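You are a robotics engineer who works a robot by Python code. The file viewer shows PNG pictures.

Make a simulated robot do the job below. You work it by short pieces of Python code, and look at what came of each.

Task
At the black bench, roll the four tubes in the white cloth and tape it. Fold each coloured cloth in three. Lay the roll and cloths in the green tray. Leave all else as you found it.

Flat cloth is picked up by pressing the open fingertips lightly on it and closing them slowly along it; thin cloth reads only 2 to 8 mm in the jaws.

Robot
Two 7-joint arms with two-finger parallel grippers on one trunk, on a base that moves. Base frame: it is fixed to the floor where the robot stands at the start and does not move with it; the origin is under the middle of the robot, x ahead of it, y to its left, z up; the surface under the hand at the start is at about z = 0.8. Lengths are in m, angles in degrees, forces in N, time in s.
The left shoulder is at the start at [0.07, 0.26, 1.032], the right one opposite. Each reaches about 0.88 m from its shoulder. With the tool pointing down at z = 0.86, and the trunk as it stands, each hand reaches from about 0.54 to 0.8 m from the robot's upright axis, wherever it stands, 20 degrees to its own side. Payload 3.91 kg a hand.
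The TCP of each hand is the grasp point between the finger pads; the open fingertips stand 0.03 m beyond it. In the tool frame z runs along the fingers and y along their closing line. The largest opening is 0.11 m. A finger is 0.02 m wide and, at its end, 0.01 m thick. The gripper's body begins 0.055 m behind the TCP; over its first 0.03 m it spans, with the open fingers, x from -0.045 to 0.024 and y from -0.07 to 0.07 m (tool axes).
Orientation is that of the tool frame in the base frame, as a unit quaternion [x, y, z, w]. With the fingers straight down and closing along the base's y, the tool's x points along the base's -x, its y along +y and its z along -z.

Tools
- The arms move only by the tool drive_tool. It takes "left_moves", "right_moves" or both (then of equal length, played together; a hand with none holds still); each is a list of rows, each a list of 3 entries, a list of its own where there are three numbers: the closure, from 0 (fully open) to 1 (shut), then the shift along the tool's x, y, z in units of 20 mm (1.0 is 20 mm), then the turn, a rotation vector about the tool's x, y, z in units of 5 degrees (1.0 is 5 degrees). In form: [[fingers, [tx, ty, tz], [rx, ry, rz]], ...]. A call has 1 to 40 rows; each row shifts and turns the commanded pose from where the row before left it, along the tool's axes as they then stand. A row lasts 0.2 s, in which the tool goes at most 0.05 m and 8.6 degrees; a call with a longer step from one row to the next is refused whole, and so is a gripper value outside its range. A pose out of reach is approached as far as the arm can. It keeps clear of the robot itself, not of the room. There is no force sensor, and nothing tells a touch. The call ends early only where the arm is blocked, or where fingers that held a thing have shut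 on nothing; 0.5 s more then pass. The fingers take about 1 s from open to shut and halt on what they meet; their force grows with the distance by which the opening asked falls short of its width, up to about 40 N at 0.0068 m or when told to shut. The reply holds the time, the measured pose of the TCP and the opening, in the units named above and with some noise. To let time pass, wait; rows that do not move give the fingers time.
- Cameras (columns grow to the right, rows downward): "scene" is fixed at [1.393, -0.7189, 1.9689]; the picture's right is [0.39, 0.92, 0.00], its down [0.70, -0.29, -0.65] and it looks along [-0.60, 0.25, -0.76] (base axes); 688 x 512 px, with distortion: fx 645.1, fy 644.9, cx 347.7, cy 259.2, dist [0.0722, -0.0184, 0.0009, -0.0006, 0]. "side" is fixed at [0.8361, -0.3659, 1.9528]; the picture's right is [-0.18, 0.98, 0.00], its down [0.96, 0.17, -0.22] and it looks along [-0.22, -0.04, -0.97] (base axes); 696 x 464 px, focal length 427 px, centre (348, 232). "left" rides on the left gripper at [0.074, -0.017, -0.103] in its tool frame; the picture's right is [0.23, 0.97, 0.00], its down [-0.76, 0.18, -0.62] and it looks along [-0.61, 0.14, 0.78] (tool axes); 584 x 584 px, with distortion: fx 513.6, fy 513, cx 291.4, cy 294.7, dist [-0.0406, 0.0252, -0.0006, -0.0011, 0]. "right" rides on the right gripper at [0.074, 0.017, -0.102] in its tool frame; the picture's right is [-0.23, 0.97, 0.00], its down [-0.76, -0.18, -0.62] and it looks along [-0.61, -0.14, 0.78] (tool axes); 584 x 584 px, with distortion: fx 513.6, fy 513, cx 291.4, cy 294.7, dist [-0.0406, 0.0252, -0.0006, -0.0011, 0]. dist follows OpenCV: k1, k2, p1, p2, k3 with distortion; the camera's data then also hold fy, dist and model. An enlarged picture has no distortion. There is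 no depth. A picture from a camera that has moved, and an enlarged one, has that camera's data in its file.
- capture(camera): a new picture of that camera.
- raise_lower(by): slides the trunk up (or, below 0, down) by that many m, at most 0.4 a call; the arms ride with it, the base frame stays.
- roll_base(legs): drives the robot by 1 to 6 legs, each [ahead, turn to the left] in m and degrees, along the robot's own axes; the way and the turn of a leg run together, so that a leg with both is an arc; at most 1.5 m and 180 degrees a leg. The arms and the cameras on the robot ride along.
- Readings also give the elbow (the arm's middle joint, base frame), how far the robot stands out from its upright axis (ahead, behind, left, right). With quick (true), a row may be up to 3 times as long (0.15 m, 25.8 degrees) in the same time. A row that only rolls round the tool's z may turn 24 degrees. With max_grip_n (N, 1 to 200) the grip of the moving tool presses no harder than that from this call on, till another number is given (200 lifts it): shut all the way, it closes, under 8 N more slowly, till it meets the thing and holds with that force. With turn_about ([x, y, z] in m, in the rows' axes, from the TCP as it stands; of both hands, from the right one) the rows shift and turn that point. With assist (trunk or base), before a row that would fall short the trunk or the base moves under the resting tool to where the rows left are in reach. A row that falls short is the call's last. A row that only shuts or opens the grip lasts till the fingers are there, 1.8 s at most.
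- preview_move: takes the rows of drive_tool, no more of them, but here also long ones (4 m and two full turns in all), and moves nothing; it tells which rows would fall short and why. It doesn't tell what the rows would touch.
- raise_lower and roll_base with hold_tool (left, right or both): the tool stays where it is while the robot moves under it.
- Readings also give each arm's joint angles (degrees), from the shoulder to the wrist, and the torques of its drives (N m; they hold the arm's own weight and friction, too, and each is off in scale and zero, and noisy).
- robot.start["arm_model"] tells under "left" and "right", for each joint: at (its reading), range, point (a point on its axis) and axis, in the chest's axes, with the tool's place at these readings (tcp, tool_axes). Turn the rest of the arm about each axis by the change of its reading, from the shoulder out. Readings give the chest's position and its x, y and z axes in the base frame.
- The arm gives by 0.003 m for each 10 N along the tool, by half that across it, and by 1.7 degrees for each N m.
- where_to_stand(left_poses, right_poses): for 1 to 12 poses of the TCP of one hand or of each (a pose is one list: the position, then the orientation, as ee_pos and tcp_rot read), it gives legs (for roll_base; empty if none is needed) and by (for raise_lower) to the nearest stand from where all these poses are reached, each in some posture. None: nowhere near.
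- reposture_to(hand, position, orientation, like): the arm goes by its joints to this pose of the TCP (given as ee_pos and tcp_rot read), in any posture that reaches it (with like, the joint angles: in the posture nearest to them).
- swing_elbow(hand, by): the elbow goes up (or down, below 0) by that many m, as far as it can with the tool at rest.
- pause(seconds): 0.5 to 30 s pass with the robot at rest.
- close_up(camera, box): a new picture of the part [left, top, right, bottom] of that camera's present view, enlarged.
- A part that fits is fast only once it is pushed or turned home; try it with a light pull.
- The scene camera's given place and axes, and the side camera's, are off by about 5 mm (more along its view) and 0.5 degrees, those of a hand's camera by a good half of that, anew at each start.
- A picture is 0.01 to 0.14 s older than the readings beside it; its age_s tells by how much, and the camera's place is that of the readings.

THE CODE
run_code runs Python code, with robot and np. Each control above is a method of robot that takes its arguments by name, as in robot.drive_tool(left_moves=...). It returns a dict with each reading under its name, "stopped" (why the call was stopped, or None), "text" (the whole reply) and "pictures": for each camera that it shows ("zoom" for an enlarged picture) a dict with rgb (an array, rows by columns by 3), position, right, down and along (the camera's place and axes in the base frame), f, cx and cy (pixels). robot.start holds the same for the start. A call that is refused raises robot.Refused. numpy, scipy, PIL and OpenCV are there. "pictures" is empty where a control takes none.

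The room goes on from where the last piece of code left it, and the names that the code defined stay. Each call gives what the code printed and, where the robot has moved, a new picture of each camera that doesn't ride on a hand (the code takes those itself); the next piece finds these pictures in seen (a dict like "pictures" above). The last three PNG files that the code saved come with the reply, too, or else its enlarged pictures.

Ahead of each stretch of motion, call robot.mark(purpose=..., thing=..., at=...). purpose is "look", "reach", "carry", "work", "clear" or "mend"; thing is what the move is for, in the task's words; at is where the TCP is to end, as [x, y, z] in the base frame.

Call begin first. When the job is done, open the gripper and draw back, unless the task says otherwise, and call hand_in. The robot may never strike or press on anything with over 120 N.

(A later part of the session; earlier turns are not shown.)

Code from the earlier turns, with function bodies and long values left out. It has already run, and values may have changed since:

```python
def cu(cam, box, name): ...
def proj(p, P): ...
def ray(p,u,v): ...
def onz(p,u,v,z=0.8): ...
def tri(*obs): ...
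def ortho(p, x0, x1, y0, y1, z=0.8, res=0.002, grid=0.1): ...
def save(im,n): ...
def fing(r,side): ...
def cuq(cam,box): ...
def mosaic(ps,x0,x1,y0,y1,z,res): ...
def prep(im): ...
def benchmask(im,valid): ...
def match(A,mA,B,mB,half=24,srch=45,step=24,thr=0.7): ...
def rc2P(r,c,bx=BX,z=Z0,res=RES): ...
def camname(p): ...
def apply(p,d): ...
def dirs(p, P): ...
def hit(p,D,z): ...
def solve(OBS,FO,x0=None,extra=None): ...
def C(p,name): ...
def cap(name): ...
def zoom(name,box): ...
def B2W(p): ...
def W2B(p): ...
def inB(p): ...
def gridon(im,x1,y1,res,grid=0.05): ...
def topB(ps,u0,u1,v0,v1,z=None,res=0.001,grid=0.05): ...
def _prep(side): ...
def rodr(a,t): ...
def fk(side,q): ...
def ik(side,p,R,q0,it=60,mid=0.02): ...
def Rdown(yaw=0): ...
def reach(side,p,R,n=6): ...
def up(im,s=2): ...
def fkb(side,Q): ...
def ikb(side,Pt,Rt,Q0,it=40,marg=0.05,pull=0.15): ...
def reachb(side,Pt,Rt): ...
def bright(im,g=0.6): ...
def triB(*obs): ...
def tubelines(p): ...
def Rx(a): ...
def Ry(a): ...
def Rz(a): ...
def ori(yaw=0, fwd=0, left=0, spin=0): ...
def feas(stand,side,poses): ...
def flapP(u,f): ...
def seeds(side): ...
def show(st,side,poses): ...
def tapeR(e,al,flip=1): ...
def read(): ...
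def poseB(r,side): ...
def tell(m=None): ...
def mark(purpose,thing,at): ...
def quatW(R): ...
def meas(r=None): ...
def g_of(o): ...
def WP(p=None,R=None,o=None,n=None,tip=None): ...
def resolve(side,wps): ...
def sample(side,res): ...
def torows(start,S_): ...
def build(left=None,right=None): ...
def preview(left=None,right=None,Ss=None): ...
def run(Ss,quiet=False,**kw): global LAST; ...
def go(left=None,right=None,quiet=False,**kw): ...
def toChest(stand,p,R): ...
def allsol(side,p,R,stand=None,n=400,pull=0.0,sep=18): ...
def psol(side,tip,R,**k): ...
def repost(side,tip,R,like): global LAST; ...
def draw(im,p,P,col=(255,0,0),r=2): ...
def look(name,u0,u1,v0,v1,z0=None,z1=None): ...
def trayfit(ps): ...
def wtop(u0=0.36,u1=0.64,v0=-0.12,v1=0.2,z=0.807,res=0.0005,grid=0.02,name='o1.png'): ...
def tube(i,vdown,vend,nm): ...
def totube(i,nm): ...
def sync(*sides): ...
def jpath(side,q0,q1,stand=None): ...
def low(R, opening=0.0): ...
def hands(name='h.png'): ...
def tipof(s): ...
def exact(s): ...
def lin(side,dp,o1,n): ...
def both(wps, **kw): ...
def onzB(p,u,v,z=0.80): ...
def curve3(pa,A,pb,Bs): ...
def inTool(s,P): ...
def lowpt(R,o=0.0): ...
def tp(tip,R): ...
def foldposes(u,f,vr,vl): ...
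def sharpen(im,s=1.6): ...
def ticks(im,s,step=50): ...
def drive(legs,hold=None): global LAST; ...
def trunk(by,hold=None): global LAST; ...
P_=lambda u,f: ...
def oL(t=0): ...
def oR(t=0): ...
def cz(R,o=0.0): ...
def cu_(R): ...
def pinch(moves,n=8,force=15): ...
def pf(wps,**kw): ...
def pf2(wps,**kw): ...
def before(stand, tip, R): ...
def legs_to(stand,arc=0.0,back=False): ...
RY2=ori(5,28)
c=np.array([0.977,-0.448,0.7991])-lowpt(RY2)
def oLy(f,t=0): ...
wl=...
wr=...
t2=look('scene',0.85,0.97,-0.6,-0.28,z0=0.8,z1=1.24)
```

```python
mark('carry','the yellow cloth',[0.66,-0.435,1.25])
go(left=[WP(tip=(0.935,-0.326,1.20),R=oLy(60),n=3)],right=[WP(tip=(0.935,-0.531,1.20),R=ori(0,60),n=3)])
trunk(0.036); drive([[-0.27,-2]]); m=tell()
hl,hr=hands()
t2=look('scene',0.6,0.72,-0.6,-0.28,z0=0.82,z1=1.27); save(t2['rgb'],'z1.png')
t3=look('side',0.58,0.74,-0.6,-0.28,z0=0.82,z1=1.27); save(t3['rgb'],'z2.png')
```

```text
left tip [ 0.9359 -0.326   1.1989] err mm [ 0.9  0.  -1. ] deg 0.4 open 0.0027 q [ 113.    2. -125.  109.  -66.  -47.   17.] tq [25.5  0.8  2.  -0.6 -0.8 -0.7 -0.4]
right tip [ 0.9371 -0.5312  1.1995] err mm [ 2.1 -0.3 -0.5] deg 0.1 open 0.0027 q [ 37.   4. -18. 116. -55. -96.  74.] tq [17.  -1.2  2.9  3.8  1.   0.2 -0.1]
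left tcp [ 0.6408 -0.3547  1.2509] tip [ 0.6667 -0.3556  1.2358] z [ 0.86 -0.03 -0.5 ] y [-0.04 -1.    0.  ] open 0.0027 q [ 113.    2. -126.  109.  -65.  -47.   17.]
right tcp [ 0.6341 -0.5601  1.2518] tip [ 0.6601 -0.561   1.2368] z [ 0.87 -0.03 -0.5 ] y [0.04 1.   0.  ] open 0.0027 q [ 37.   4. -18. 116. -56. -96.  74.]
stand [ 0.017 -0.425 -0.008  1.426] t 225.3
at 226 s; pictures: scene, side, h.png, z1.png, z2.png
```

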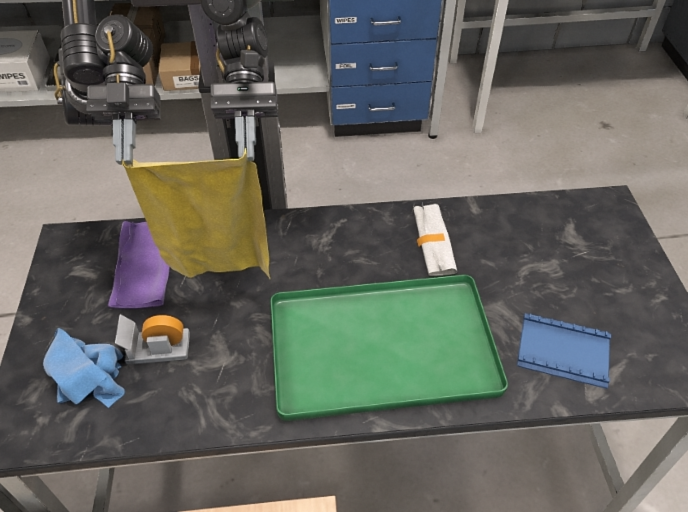

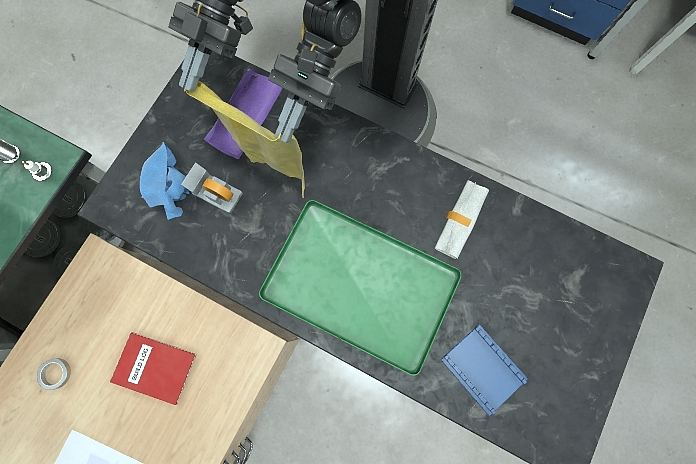

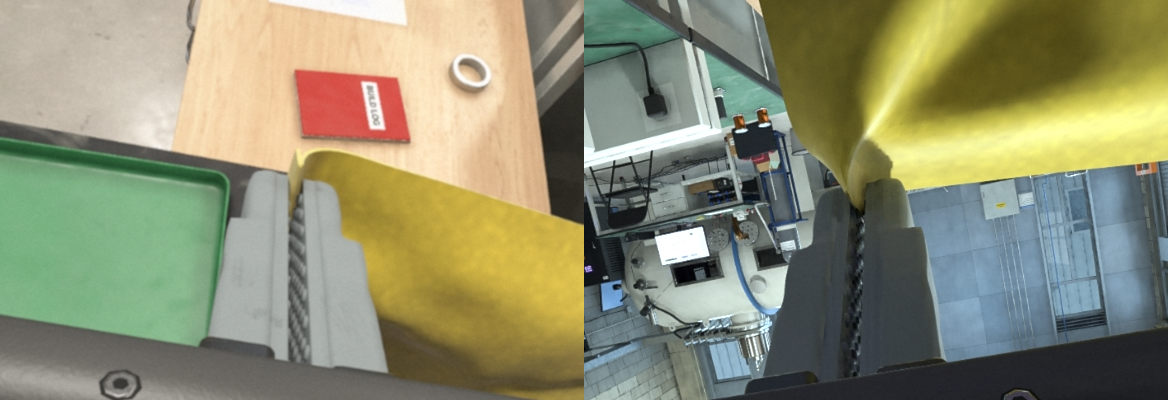

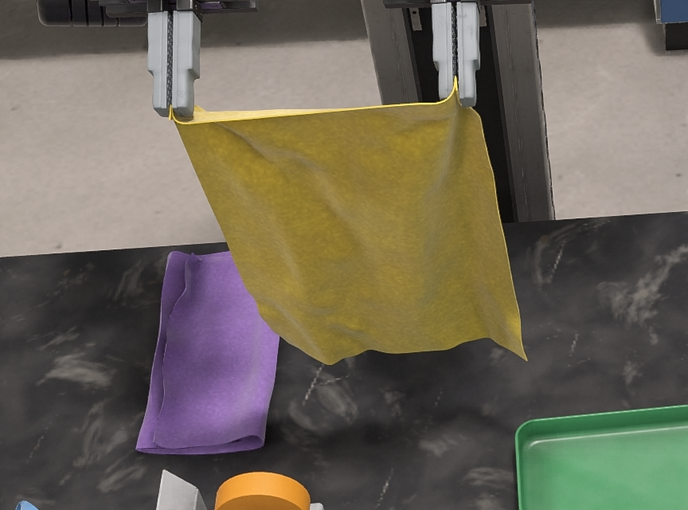

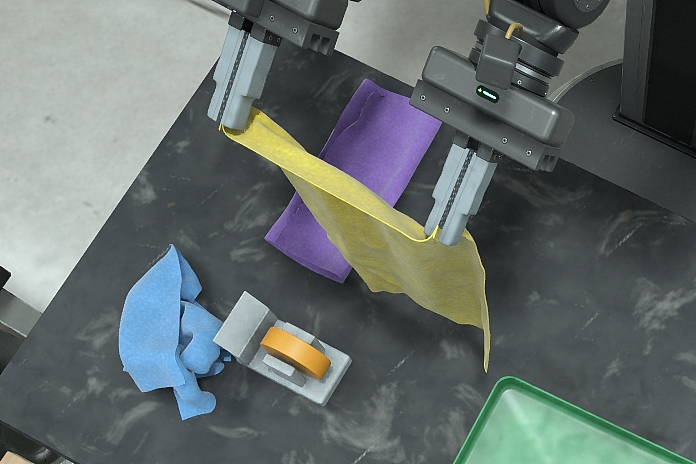

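```python
print('BL',triB((t2,527,360),(t3,486,373)),'B mid',triB((t2,330,364),(t3,373,291)),'kink',triB((t2,490,339),(t3,478,326)))
curve3(t3,[(284,170),(305,205),(330,240),(352,268),(373,291)],t2,[(230,252),(248,290),(265,322),(295,343)])
curve3(t3,[(373,291),(400,293),(440,316),(478,326)],t2,[(368,349),(410,354),(450,350)])
```

```text
BL (array([ 0.6912, -0.3311,  0.9675]), [0.0027, 0.0027]) B mid (array([ 0.659 , -0.5004,  0.9404]), [0.0024, 0.0024]) kink (array([ 0.645 , -0.367 ,  0.9474]), [0.0055, 0.0055])
(230, 252) [ 0.6388 -0.5622  1.0681] [0.0, 0.0]
(248, 290) [ 0.6402 -0.5575  1.0232] [0.0002, 0.0002]
(265, 322) [ 0.6416 -0.5514  0.9833] [0.0001, 0.0001]
(295, 343) [ 0.6502 -0.5292  0.963 ] [0.0001, 0.0001]
(368, 349) [ 0.6509 -0.4686  0.9491] [0.0001, 0.0001]
(410, 354) [ 0.6486 -0.4338  0.9356] [0.0001, 0.0001]
(450, 350) [ 0.6438 -0.399   0.9316] [0.0001, 0.0001]
at 226 s; pictures: none, as the robot has not moved
```

```python
t2=look('scene',0.62,0.70,-0.58,-0.30,z0=0.92,z1=1.1); t3=look('side',0.60,0.72,-0.58,-0.30,z0=0.92,z1=1.1)
save(sharpen(t2['rgb'],1.5),'z1.png'); save(sharpen(t3['rgb'],1.5),'z2.png')
hz=zoom('right',[150,0,450,200]); save(hz['rgb'],'z3.png')
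```

```text
at 228 s; pictures: z1.png, z2.png, z3.png
```

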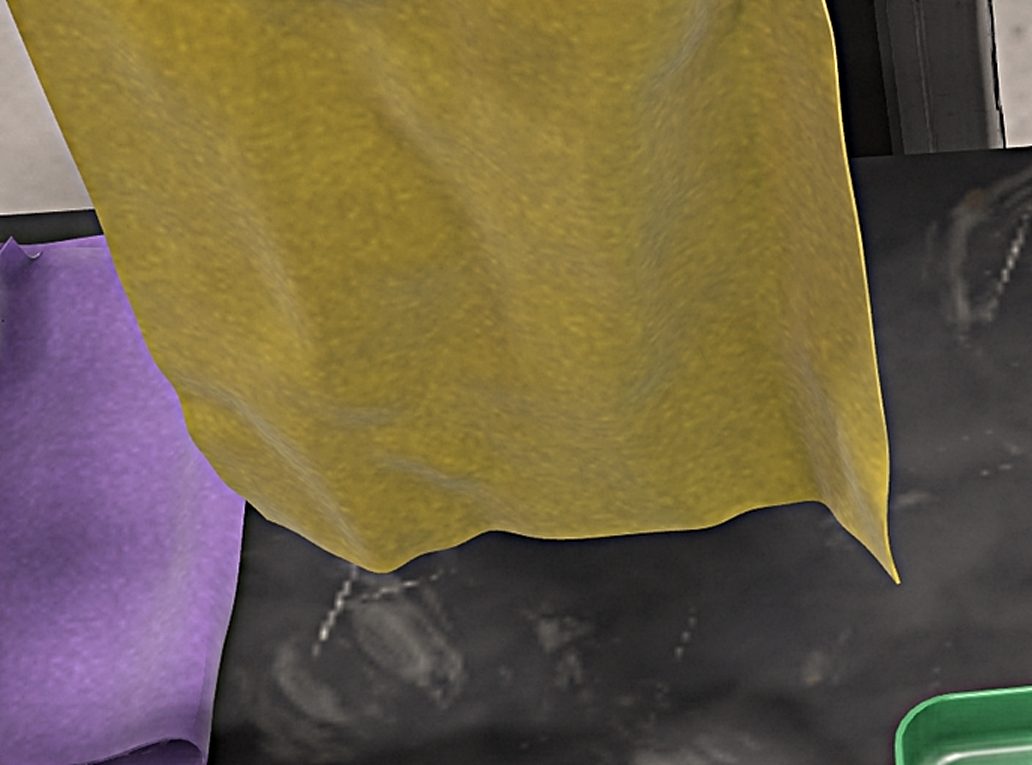

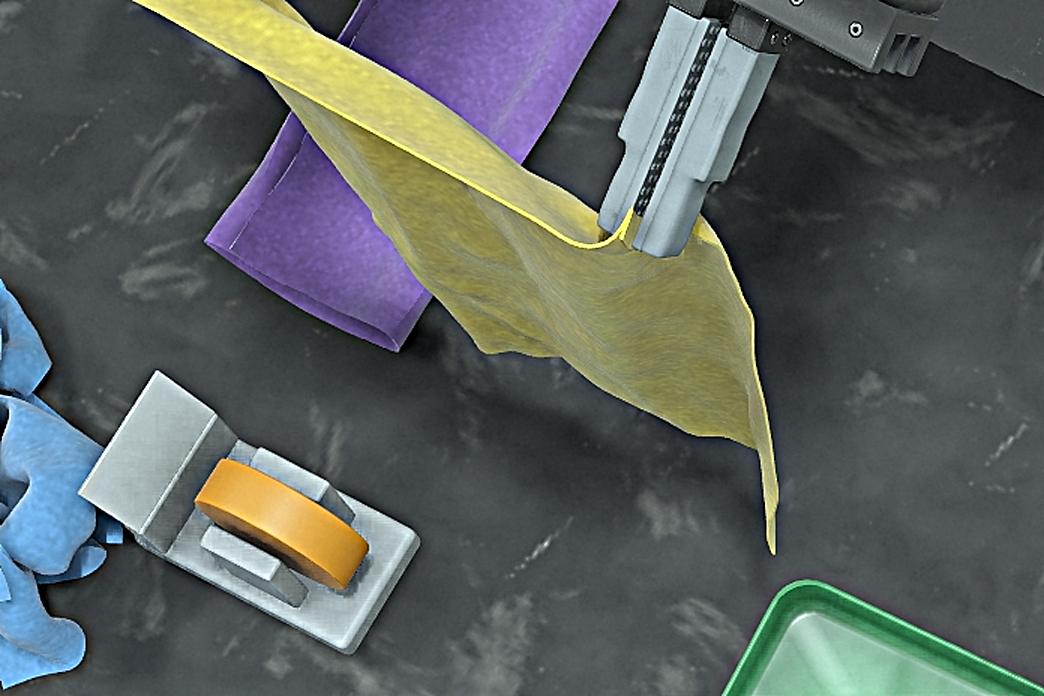

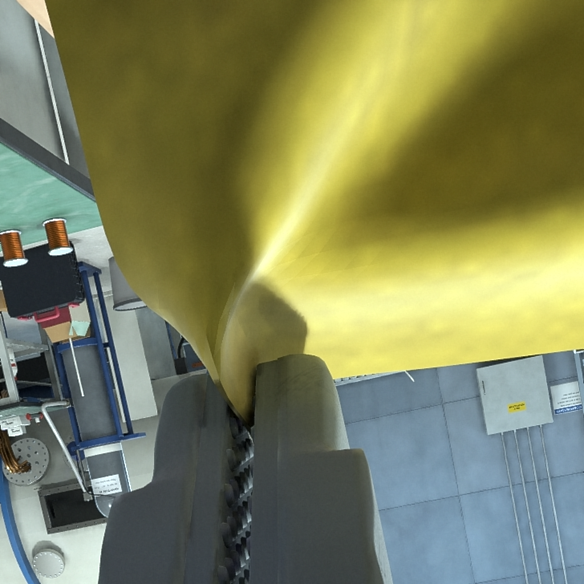

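```python
s_=1/1.5
for nm,a_,b_ in (('BL',(899,583),(773,555)),('Bmid',(383,572),(484,353)),('kink',(820,501),(754,447)),('right kink',(182,400),(374,215))):
    print(nm,triB((t2,a_[0]*s_,a_[1]*s_),(t3,b_[0]*s_,b_[1]*s_)))
```

```text
BL (array([ 0.6661, -0.3419,  0.9118]), [0.0001, 0.0001])
Bmid (array([ 0.6415, -0.511 ,  0.9071]), [0.0004, 0.0004])
kink (array([ 0.6258, -0.3711,  0.9115]), [0.0038, 0.0038])
right kink (array([ 0.6255, -0.5607,  0.9783]), [0.0021, 0.0021])
at 228 s; pictures: none, as the robot has not moved
```

```python
vL,vR=-0.333,-0.539
def yl(wps): 
    return dict(left=[WP(tip=(u,vL,z),R=oLy(f),o=o,n=n) for u,z,f,o,n in wps],right=[WP(tip=(u,vR,z),R=ori(0,f),o=o,n=n) for u,z,f,o,n in wps])
s1=[(0.72,1.17,55,None,4),(0.69,1.115,50,None,3),(0.58,1.07,45,None,5),(0.45,0.99,35,None,6),(0.34,0.90,25,None,6)]
s2=[(0.30,0.87,22,None,3),(0.36,0.90,22,None,3),(0.42,0.87,24,None,3),(0.47,0.812,25,None,4)]
r=preview(**yl(s1+s2))
if 'every row' in r['text']:
    mark('work','the yellow cloth',[0.33,-0.435,0.93])
    go(**yl(s1))
    a,b=wtop(0.30,0.76,-0.62,-0.26,z=0.801,res=0.0007,grid=0.02)
    hl,hr=hands()
```

```text
preview 37 rows: every row is in reach
left tip [ 0.3412 -0.3332  0.8997] err mm [ 1.2 -0.2 -0.3] deg 0.1 open 0.0027 q [  71.  -16. -144.  118.  -79.  -54.   58.] tq [18.6 -3.   0.3  4.7 -0.9 -0.1 -0.3]
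right tip [ 0.3407 -0.5385  0.8996] err mm [ 1.   0.6 -0.3] deg 0.5 open 0.0027 q [  1.  18. -43. 120. -64. -94. 110.] tq [ 5.1  1.6  2.3  6.   0.4 -0.1 -0.1]
at 234 s; pictures: scene, side, o1.png, h.png
```

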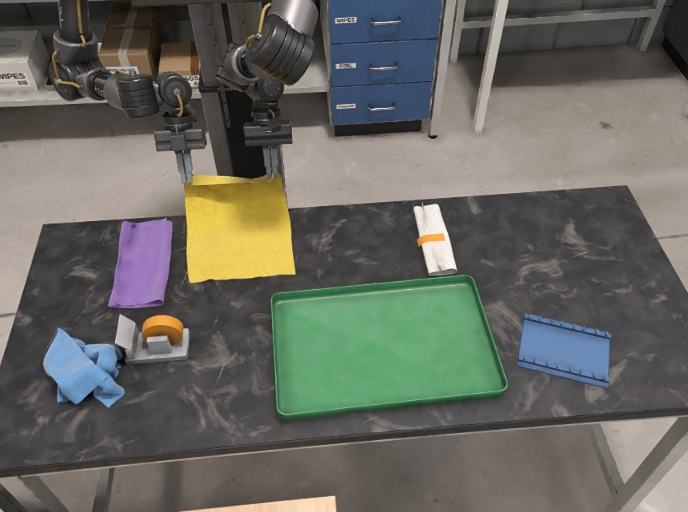

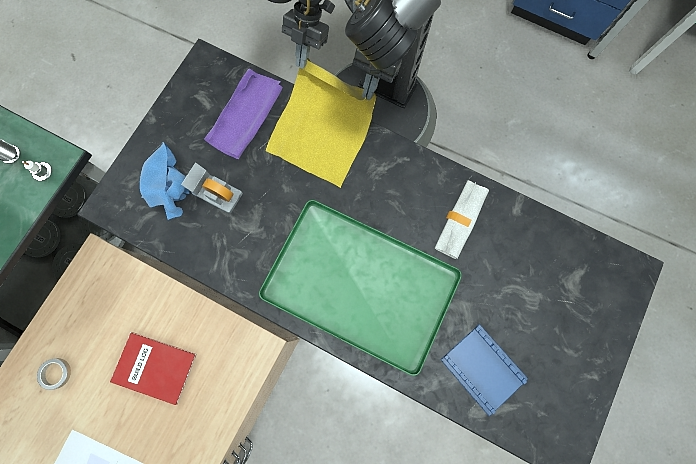

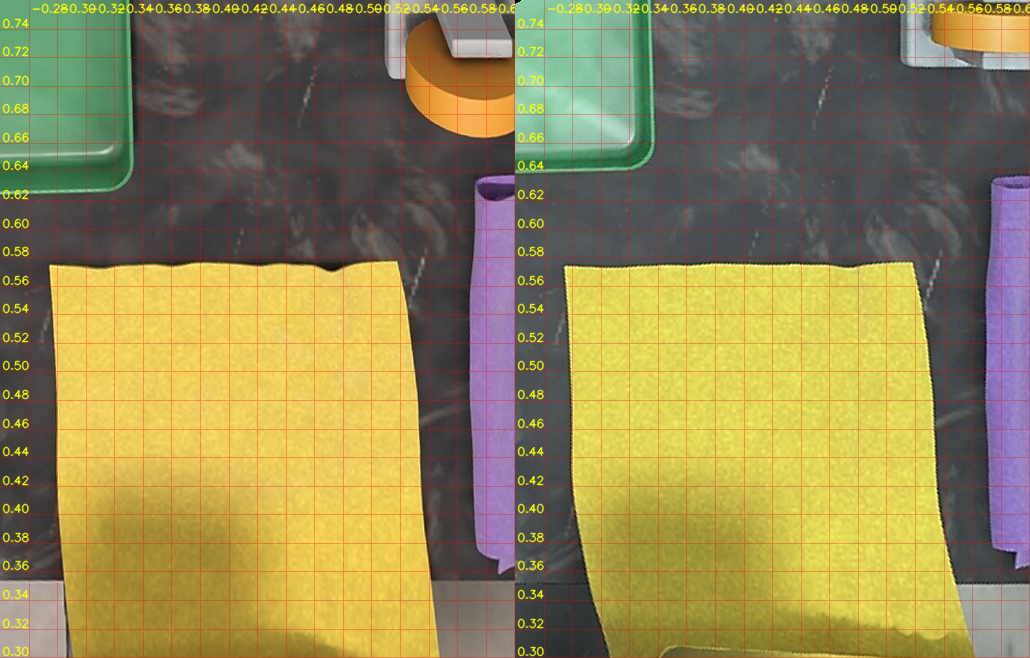

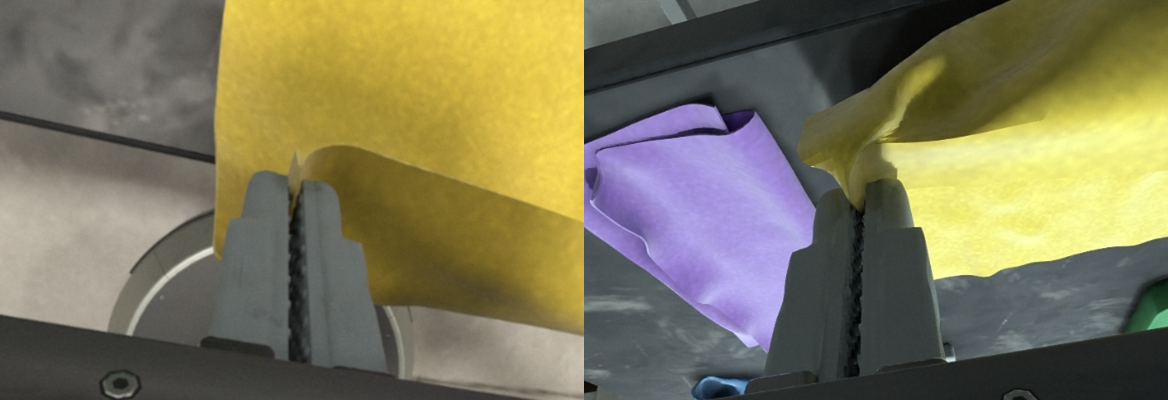

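```python
t2=look('scene',0.30,0.60,-0.58,-0.28,z0=0.80,z1=0.92); t3=look('side',0.30,0.60,-0.58,-0.28,z0=0.80,z1=0.92)
save(sharpen(t2['rgb'],1.6),'z1.png'); save(sharpen(t3['rgb'],1.6),'z2.png')
```

```text
at 234 s; pictures: z1.png, z2.png
```

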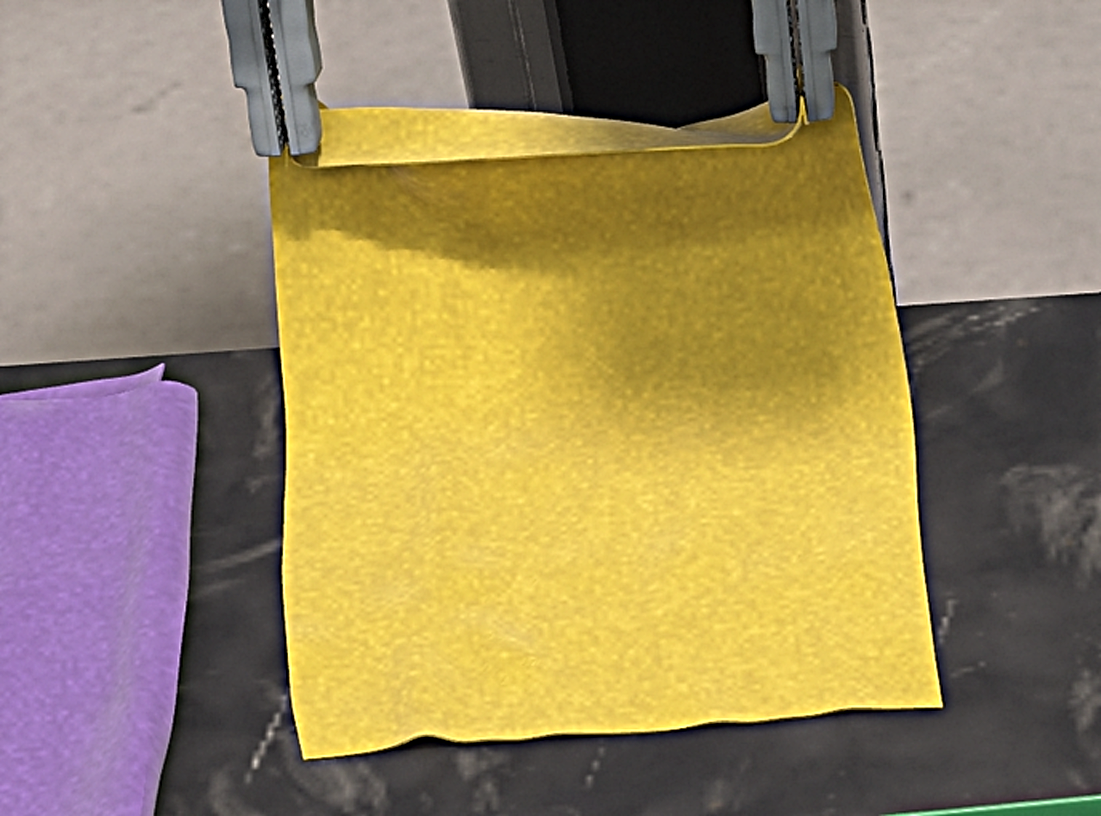

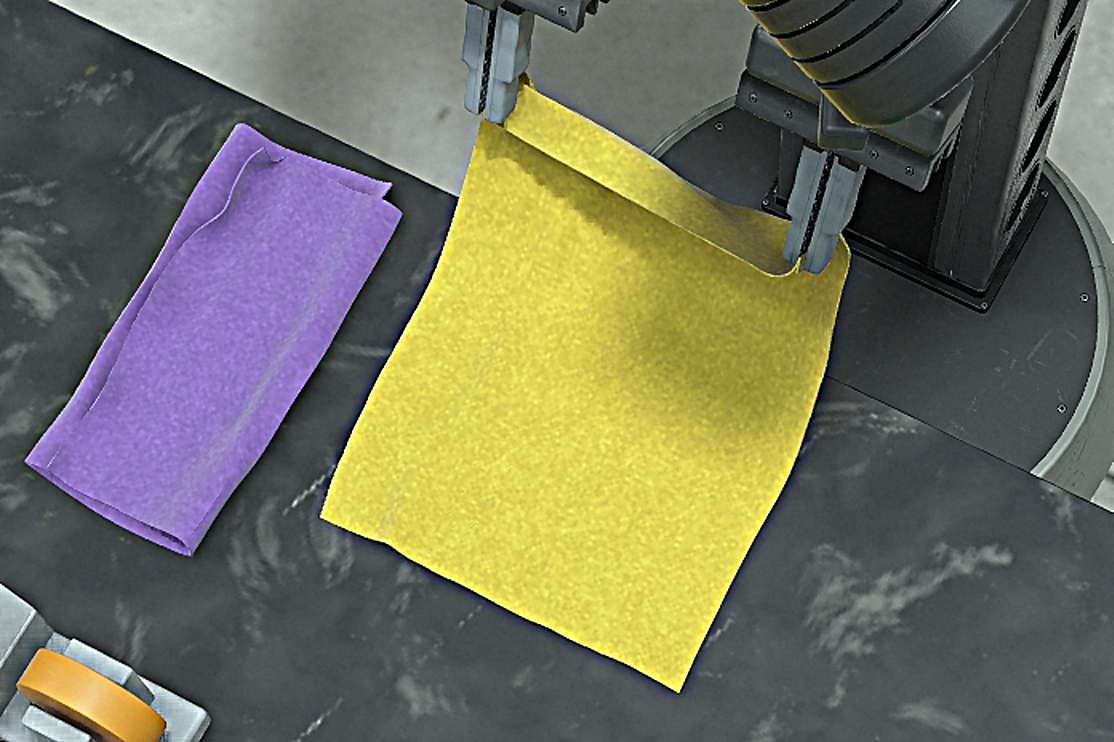

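```python
def curveP(pa,A,pb,Bs,s=1.0):
    A=np.array(A,float)/s; t=np.linspace(0,len(A)-1,300); AA=np.stack([np.interp(t,range(len(A)),A[:,k]) for k in(0,1)],1); out=[]
    for b in np.array(Bs,float)/s:
        best=min((tri((pa,*a),(pb,*b)) for a in AA),key=lambda x:x[1][0]); out.append(W2B(best[0]))
    return np.array(out)
P=curveP(t3,[(680,692),(745,555),(790,475),(828,372),(843,300),(850,262),(843,235)],t2,[(942,707),(925,570),(915,440),(898,310),(880,235),(860,140),(850,95),(838,85)],1.6); print(P, np.linalg.norm(np.diff(P,axis=0),axis=1).sum())
P=curveP(t3,[(320,516),(375,385),(425,295),(458,197),(482,120)],t2,[(303,759),(282,570),(286,440),(278,350),(272,230),(269,158)],1.6); print(P, np.linalg.norm(np.diff(P,axis=0),axis=1).sum())
print(triB((t2,303/1.6,759/1.6),(t3,320/1.6,516/1.6)),triB((t2,942/1.6,707/1.6),(t3,680/1.6,692/1.6)),triB((t2,803/1.6,122/1.6),(t3,799/1.6,268/1.6)))
```

```text
[[ 0.5698 -0.2943  0.7943]
 [ 0.5034 -0.2977  0.8   ]
 [ 0.4336 -0.2988  0.8016]
 [ 0.3793 -0.3024  0.823 ]
 [ 0.3495 -0.3078  0.8377]
 [ 0.3281 -0.3128  0.8717]
 [ 0.3238 -0.3152  0.8928]
 [ 0.3187 -0.3199  0.8941]] 0.2978918654438671
[[ 0.5757 -0.5381  0.7984]
 [ 0.4756 -0.5529  0.7962]
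 [ 0.4129 -0.5535  0.8055]
 [ 0.3784 -0.5558  0.823 ]
 [ 0.3413 -0.5547  0.8552]
 [ 0.3461 -0.5447  0.8964]] 0.2952291974505014
(array([ 0.5757, -0.5381,  0.7984]), [0.0001, 0.0001]) (array([ 0.5724, -0.2939,  0.7973]), [0.0002, 0.0002]) (array([ 0.3495, -0.3341,  0.9027]), [0.0001, 0.0001])
at 234 s; pictures: none, as the robot has not moved
```

```python
vL,vR=-0.3275,-0.5315
s2=[(0.362,0.888,25,None,3),(0.398,0.86,25,None,3),(0.428,0.814,24,None,4)]
r=preview(**yl(s2))
if 'every row' in r['text']:
    mark('work','the yellow cloth',[0.417,-0.43,0.84])
    go(**yl(s2))
    a,b=wtop(0.30,0.62,-0.60,-0.26,z=0.804,res=0.0006,grid=0.02)
    hl,hr=hands()
```

```text
preview 10 rows: every row is in reach
left tip [ 0.4291 -0.3279  0.8134] err mm [ 1.2 -0.4 -0.6] deg 0.3 open 0.0027 q [  60.    9. -125.   93.  -45.  -55.  -12.] tq [20.9 -1.8  1.2  4.5 -0.1 -0.4 -0.3]
right tip [ 0.4287 -0.5315  0.8138] err mm [ 0.8 -0.  -0.2] deg 0.2 open 0.0027 q [ 38.  22. -92.  95. -39. -67. 128.] tq [13.2  1.5  5.9  4.4  0.6 -0.1 -0. ]
at 236 s; pictures: scene, side, o1.png, h.png
```

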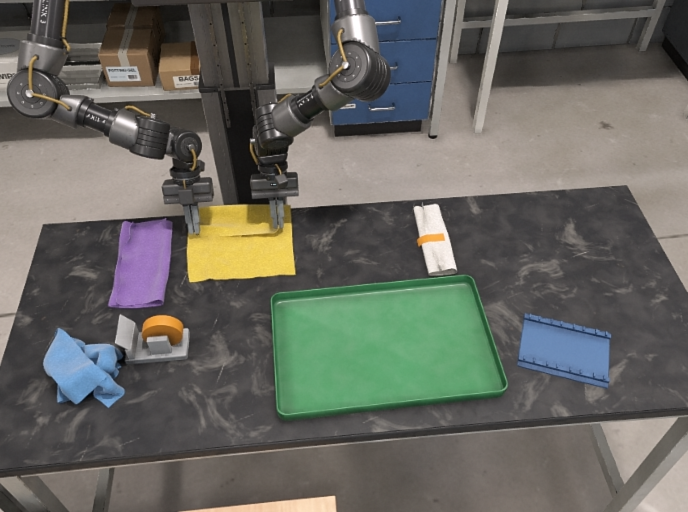

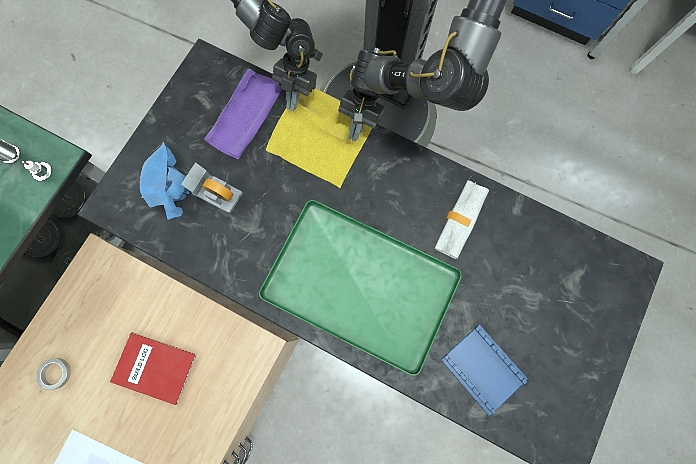

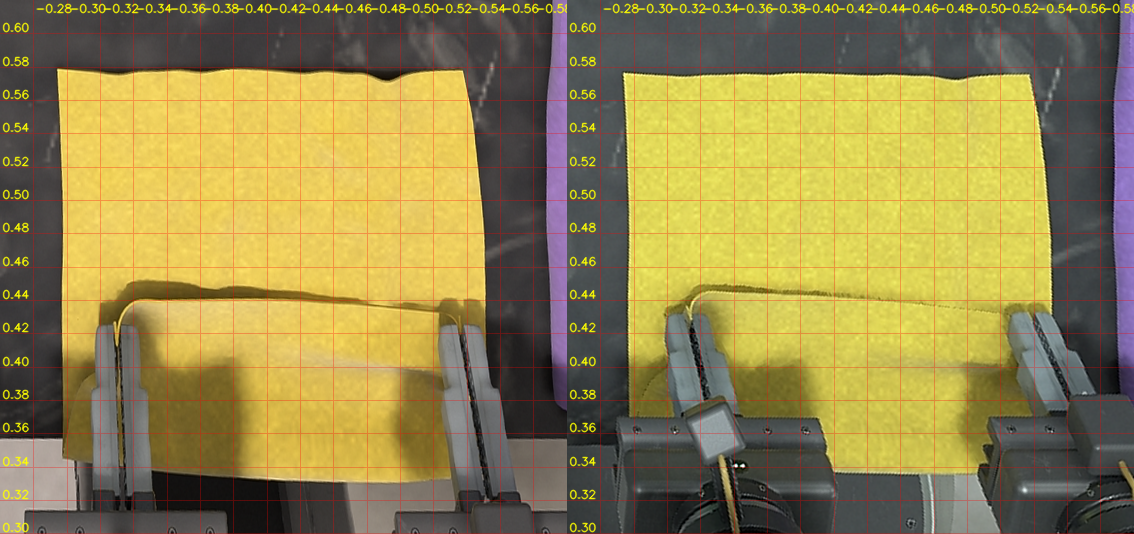

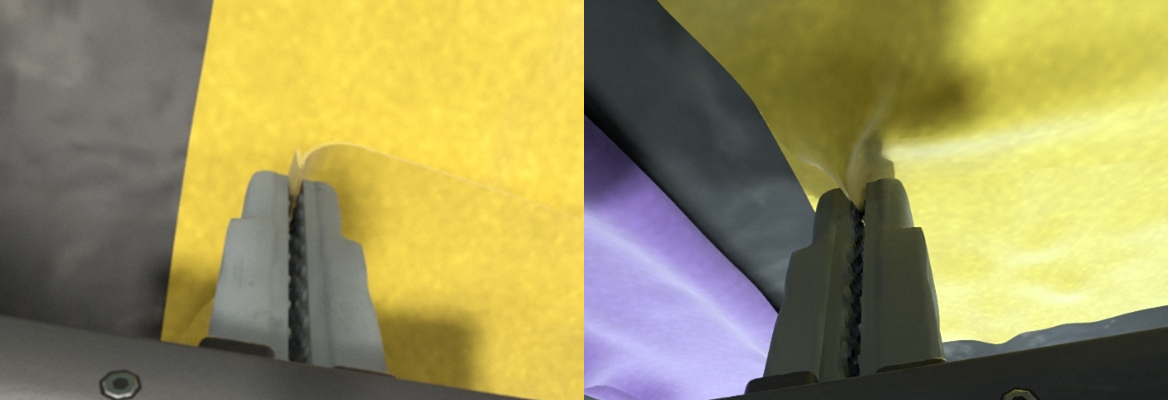

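```python
go(left=[WP(tip=(0.434,-0.3275,0.811),n=3)],right=[WP(tip=(0.445,-0.5315,0.811),n=3)],quiet=True)
mark('clear','the yellow cloth',[0.44,-0.43,0.88])
go(left=[WP(tip=(0.434,-0.312,0.8115),o=0.04,n=4),WP(tip=(0.44,-0.308,0.85),n=3)],right=[WP(tip=(0.445,-0.547,0.8115),o=0.04,n=4),WP(tip=(0.448,-0.55,0.85),n=3)])
a,b=wtop(0.30,0.62,-0.60,-0.26,z=0.804,res=0.0006,grid=0.02)
hl,hr=hands()
def pL(f): return ori(0,f,0,-90)
def pR(f): return ori(0,f,0,90)
def y2(wps,vl=-0.306,vr=-0.528): 
    return dict(left=[WP(tip=(u,vl,z),R=pL(f),o=o,n=n) for u,z,f,o,n in wps],right=[WP(tip=(u,vr,z),R=pR(f),o=o,n=n) for u,z,f,o,n in wps])
for fe in (60,45):
    r=preview(**y2([(0.55,0.84,3,0.03,10),(0.562,0.80,0,None,3),(0.53,0.835,12,None,3),(0.47,0.868,fe/2,None,3),(0.41,0.85,fe-10,None,3),(0.38,0.825,fe,None,3)]))
```

```text
left tip [ 0.4413 -0.3082  0.85  ] err mm [ 1.4 -0.1 -0. ] deg 0.3 open 0.0399 q [  62.   15. -119.  100.  -53.  -57.  -11.] tq [20.3 -2.1  1.9  4.3 -0.2 -0.3 -0.3]
right tip [ 0.4487 -0.5498  0.8502] err mm [0.8 0.2 0.2] deg 0.2 open 0.0399 q [ 38.  25. -81. 100. -54. -68. 134.] tq [13.4  1.2  5.3  4.1  0.6 -0.2 -0.1]
preview 33 rows: every row is in reach
preview 33 rows: every row is in reach
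at 239 s; pictures: scene, side, o1.png, h.png
```

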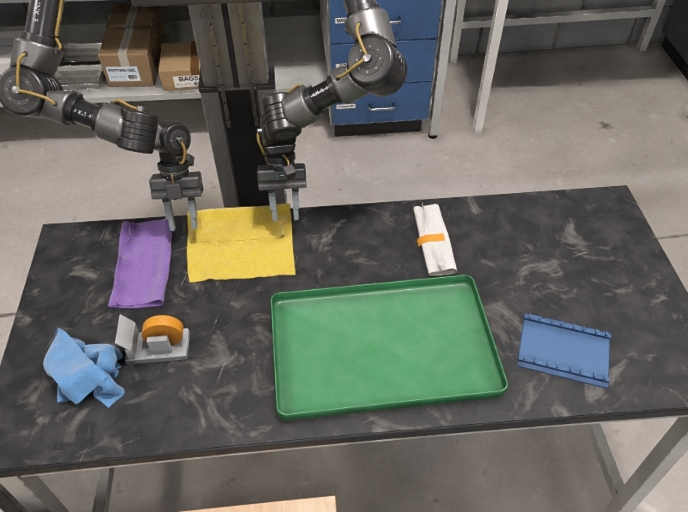

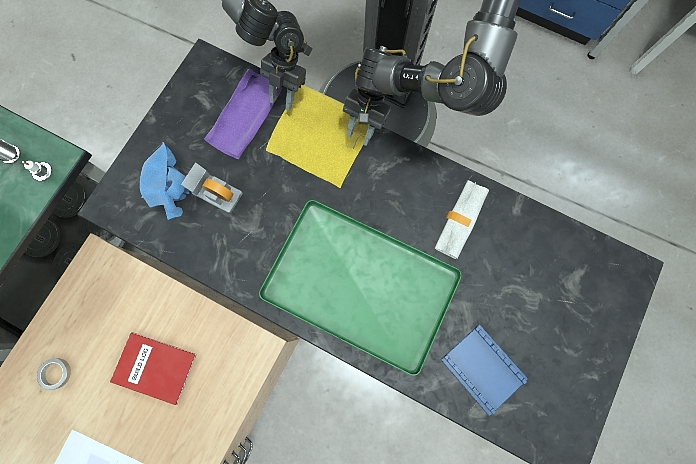

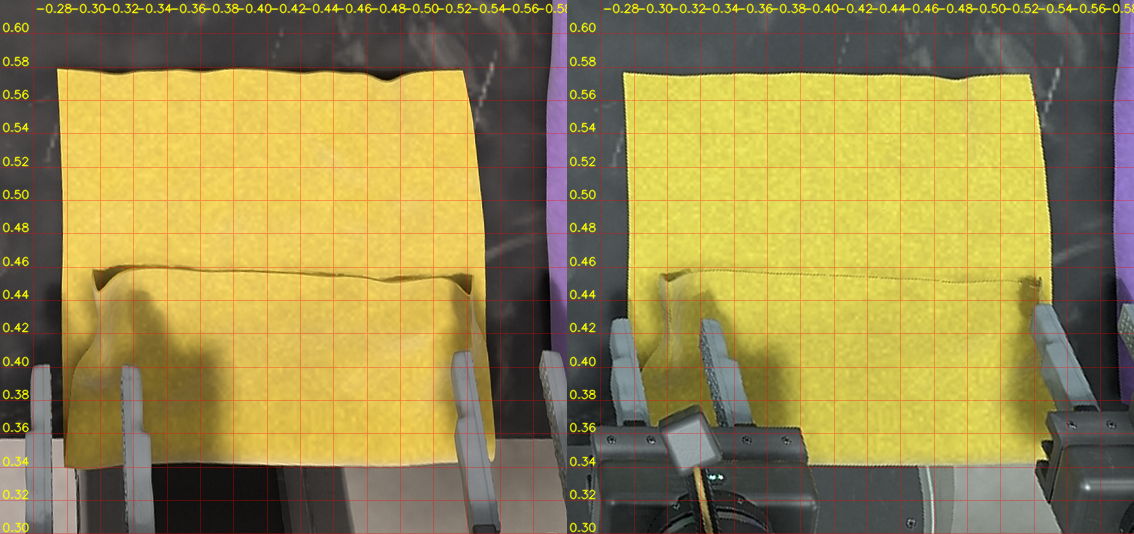

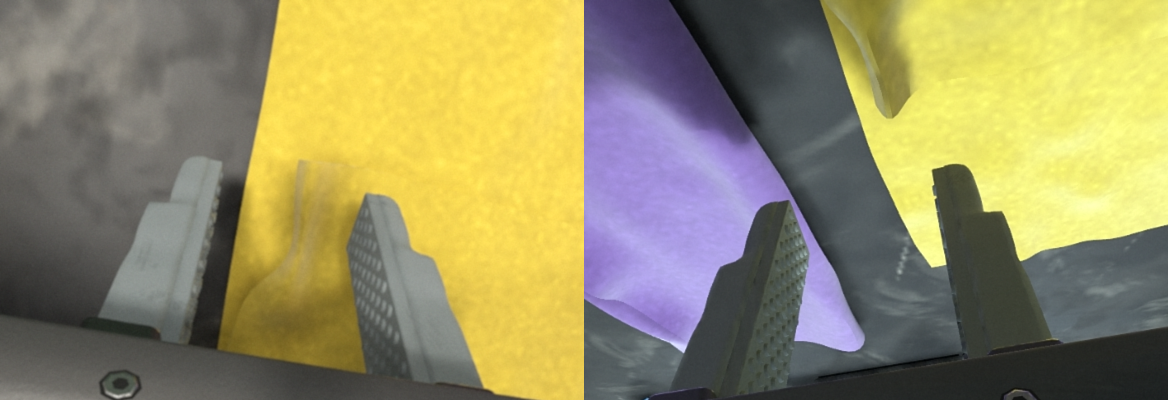

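```python
mark('reach','the yellow cloth',[0.562,-0.417,0.83])
go(**y2([(0.552,0.84,3,0.03,11),(0.562,0.815,0,None,2),(0.562,0.7992,0,None,3)]))
hl,hr=hands('h0.png')
mark('work','the yellow cloth',[0.365,-0.417,0.84])
o=pinch({'left':[-0.0135,0,0],'right':[-0.0135,0,0]},n=7,force=12)
if min(o.values())>0.0012:
    go(**y2([(0.533,0.82,6,None,2),(0.497,0.85,18,None,3),(0.455,0.861,32,None,3),(0.415,0.845,47,None,3),(0.395,0.821,55,None,3)],vl=-0.3065,vr=-0.530))
hl,hr=hands()
a,b=wtop(0.30,0.52,-0.60,-0.26,z=0.806,res=0.0005,grid=0.02)
```

```text
left tip [ 0.5628 -0.306   0.8015] err mm [1.  0.  2.3] deg 0.4 open 0.0312 q [ 55.   2. -87.  35. -61. -20.  27.] tq [22.4 -2.9 -0.5  2.7 -0.2  0.1 -0.3]
right tip [ 0.5625 -0.5274  0.8008] err mm [0.5 0.5 1.6] deg 0.2 open 0.0308 q [  59.   -1. -105.   36.  -57.   -8.   39.] tq [19.  -1.7  3.3 -0.2  0.2  0.2 -0. ]
left tip [ 0.5492 -0.3074  0.8016] err mm [ 0.7 -1.3  2.4] deg 0.1 open 0.0019 q [ 54.   5. -86.  42. -62. -23.  30.] tq [21.9 -1.5  0.2  3.1 -0.  -0.2 -0.3]
right tip [ 0.5489 -0.528   0.8007] err mm [ 0.3 -0.1  1.5] deg 0.1 open 0.0019 q [  59.    2. -104.   43.  -58.  -11.   42.] tq [18.8 -1.4  3.8 -0.3 -0.   0.  -0.2]
left tip [ 0.396  -0.3074  0.821 ] err mm [ 1. -1. -0.] deg 0.2 open 0.0019 q [  52.    1. -148.   93.  -25.  -96.   82.] tq [16.2 -2.2 -0.1  5.1 -0.1 -0.6 -0.4]
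right tip [ 0.3954 -0.5295  0.8205] err mm [ 0.5  0.5 -0.4] deg 0.3 open 0.0023 q [  51.    1. -145.   92.  -29.  -96.   84.] tq [12.7 -2.4  3.8  2.4  0.3 -0.7 -0. ]
at 250 s; pictures: scene, side, h0.png, h.png, o1.png
```

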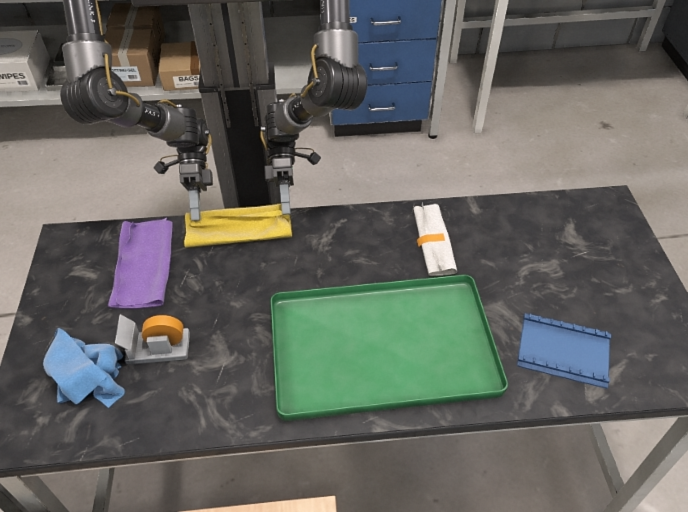

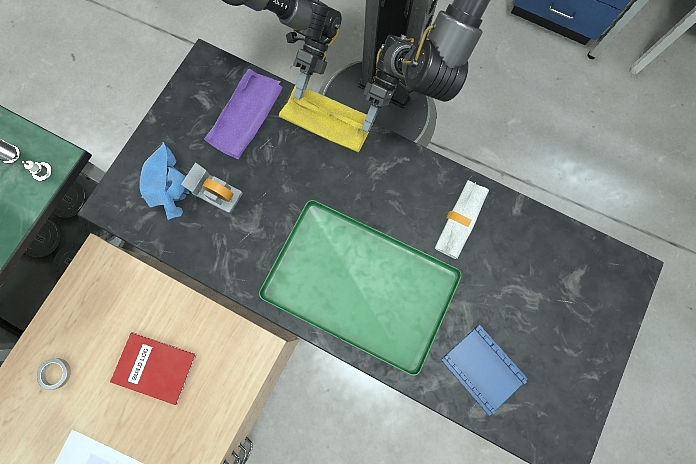

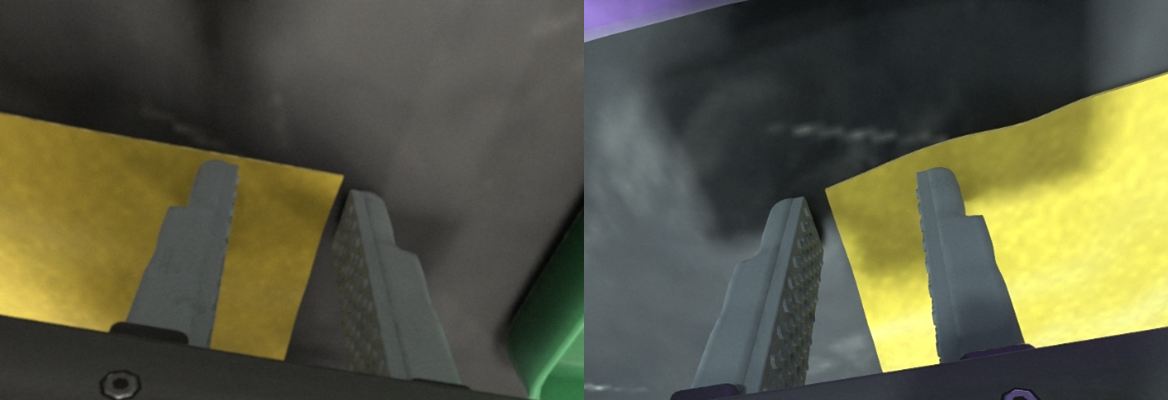

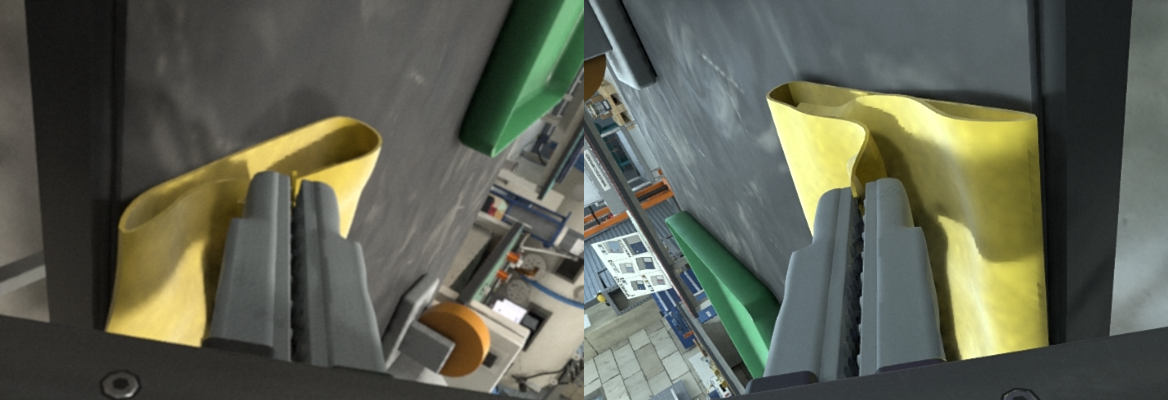

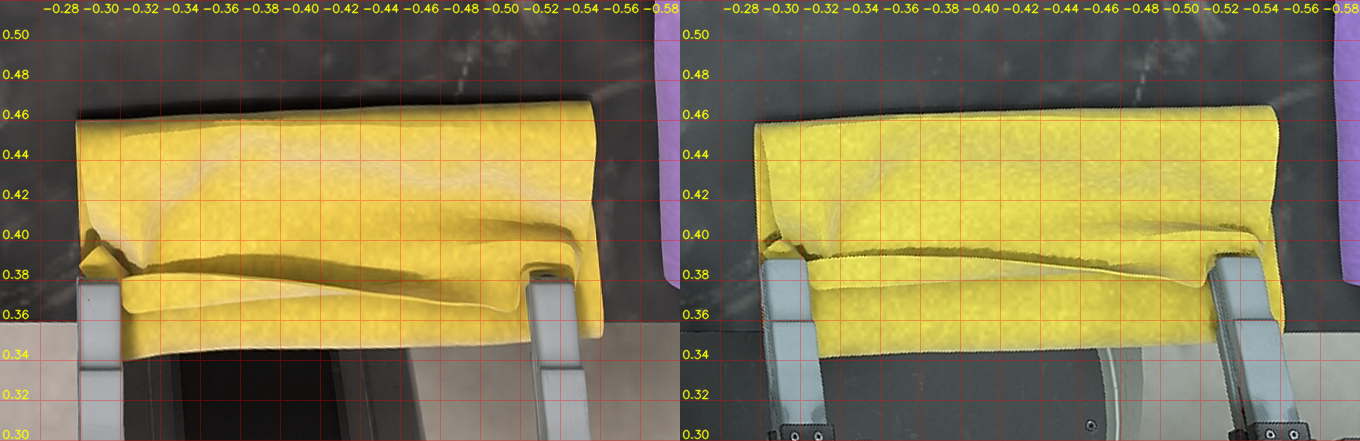

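```python
tell()
a,b=wtop(0.28,0.54,-0.62,-0.24,z=0.803,res=0.0005)
save(a['rgb'],'o2.png')
hands('o3.png')
```

```text
left tcp [ 0.3714 -0.3075  0.8382] tip [ 0.396  -0.3074  0.821 ] z [ 0.82  0.   -0.57] y [ 0.57 -0.    0.82] open 0.0019 q [  52.    1. -148.   93.  -25.  -96.   82.]
right tcp [ 0.3709 -0.5295  0.8378] tip [ 0.3954 -0.5295  0.8205] z [ 0.82  0.   -0.58] y [-0.58 -0.   -0.82] open 0.0023 q [  51.    1. -145.   92.  -29.  -96.   84.]
stand [ 0.019 -0.425 -0.003  1.427] t 249.6
at 253 s; pictures: o1.png, o2.png, o3.png
```

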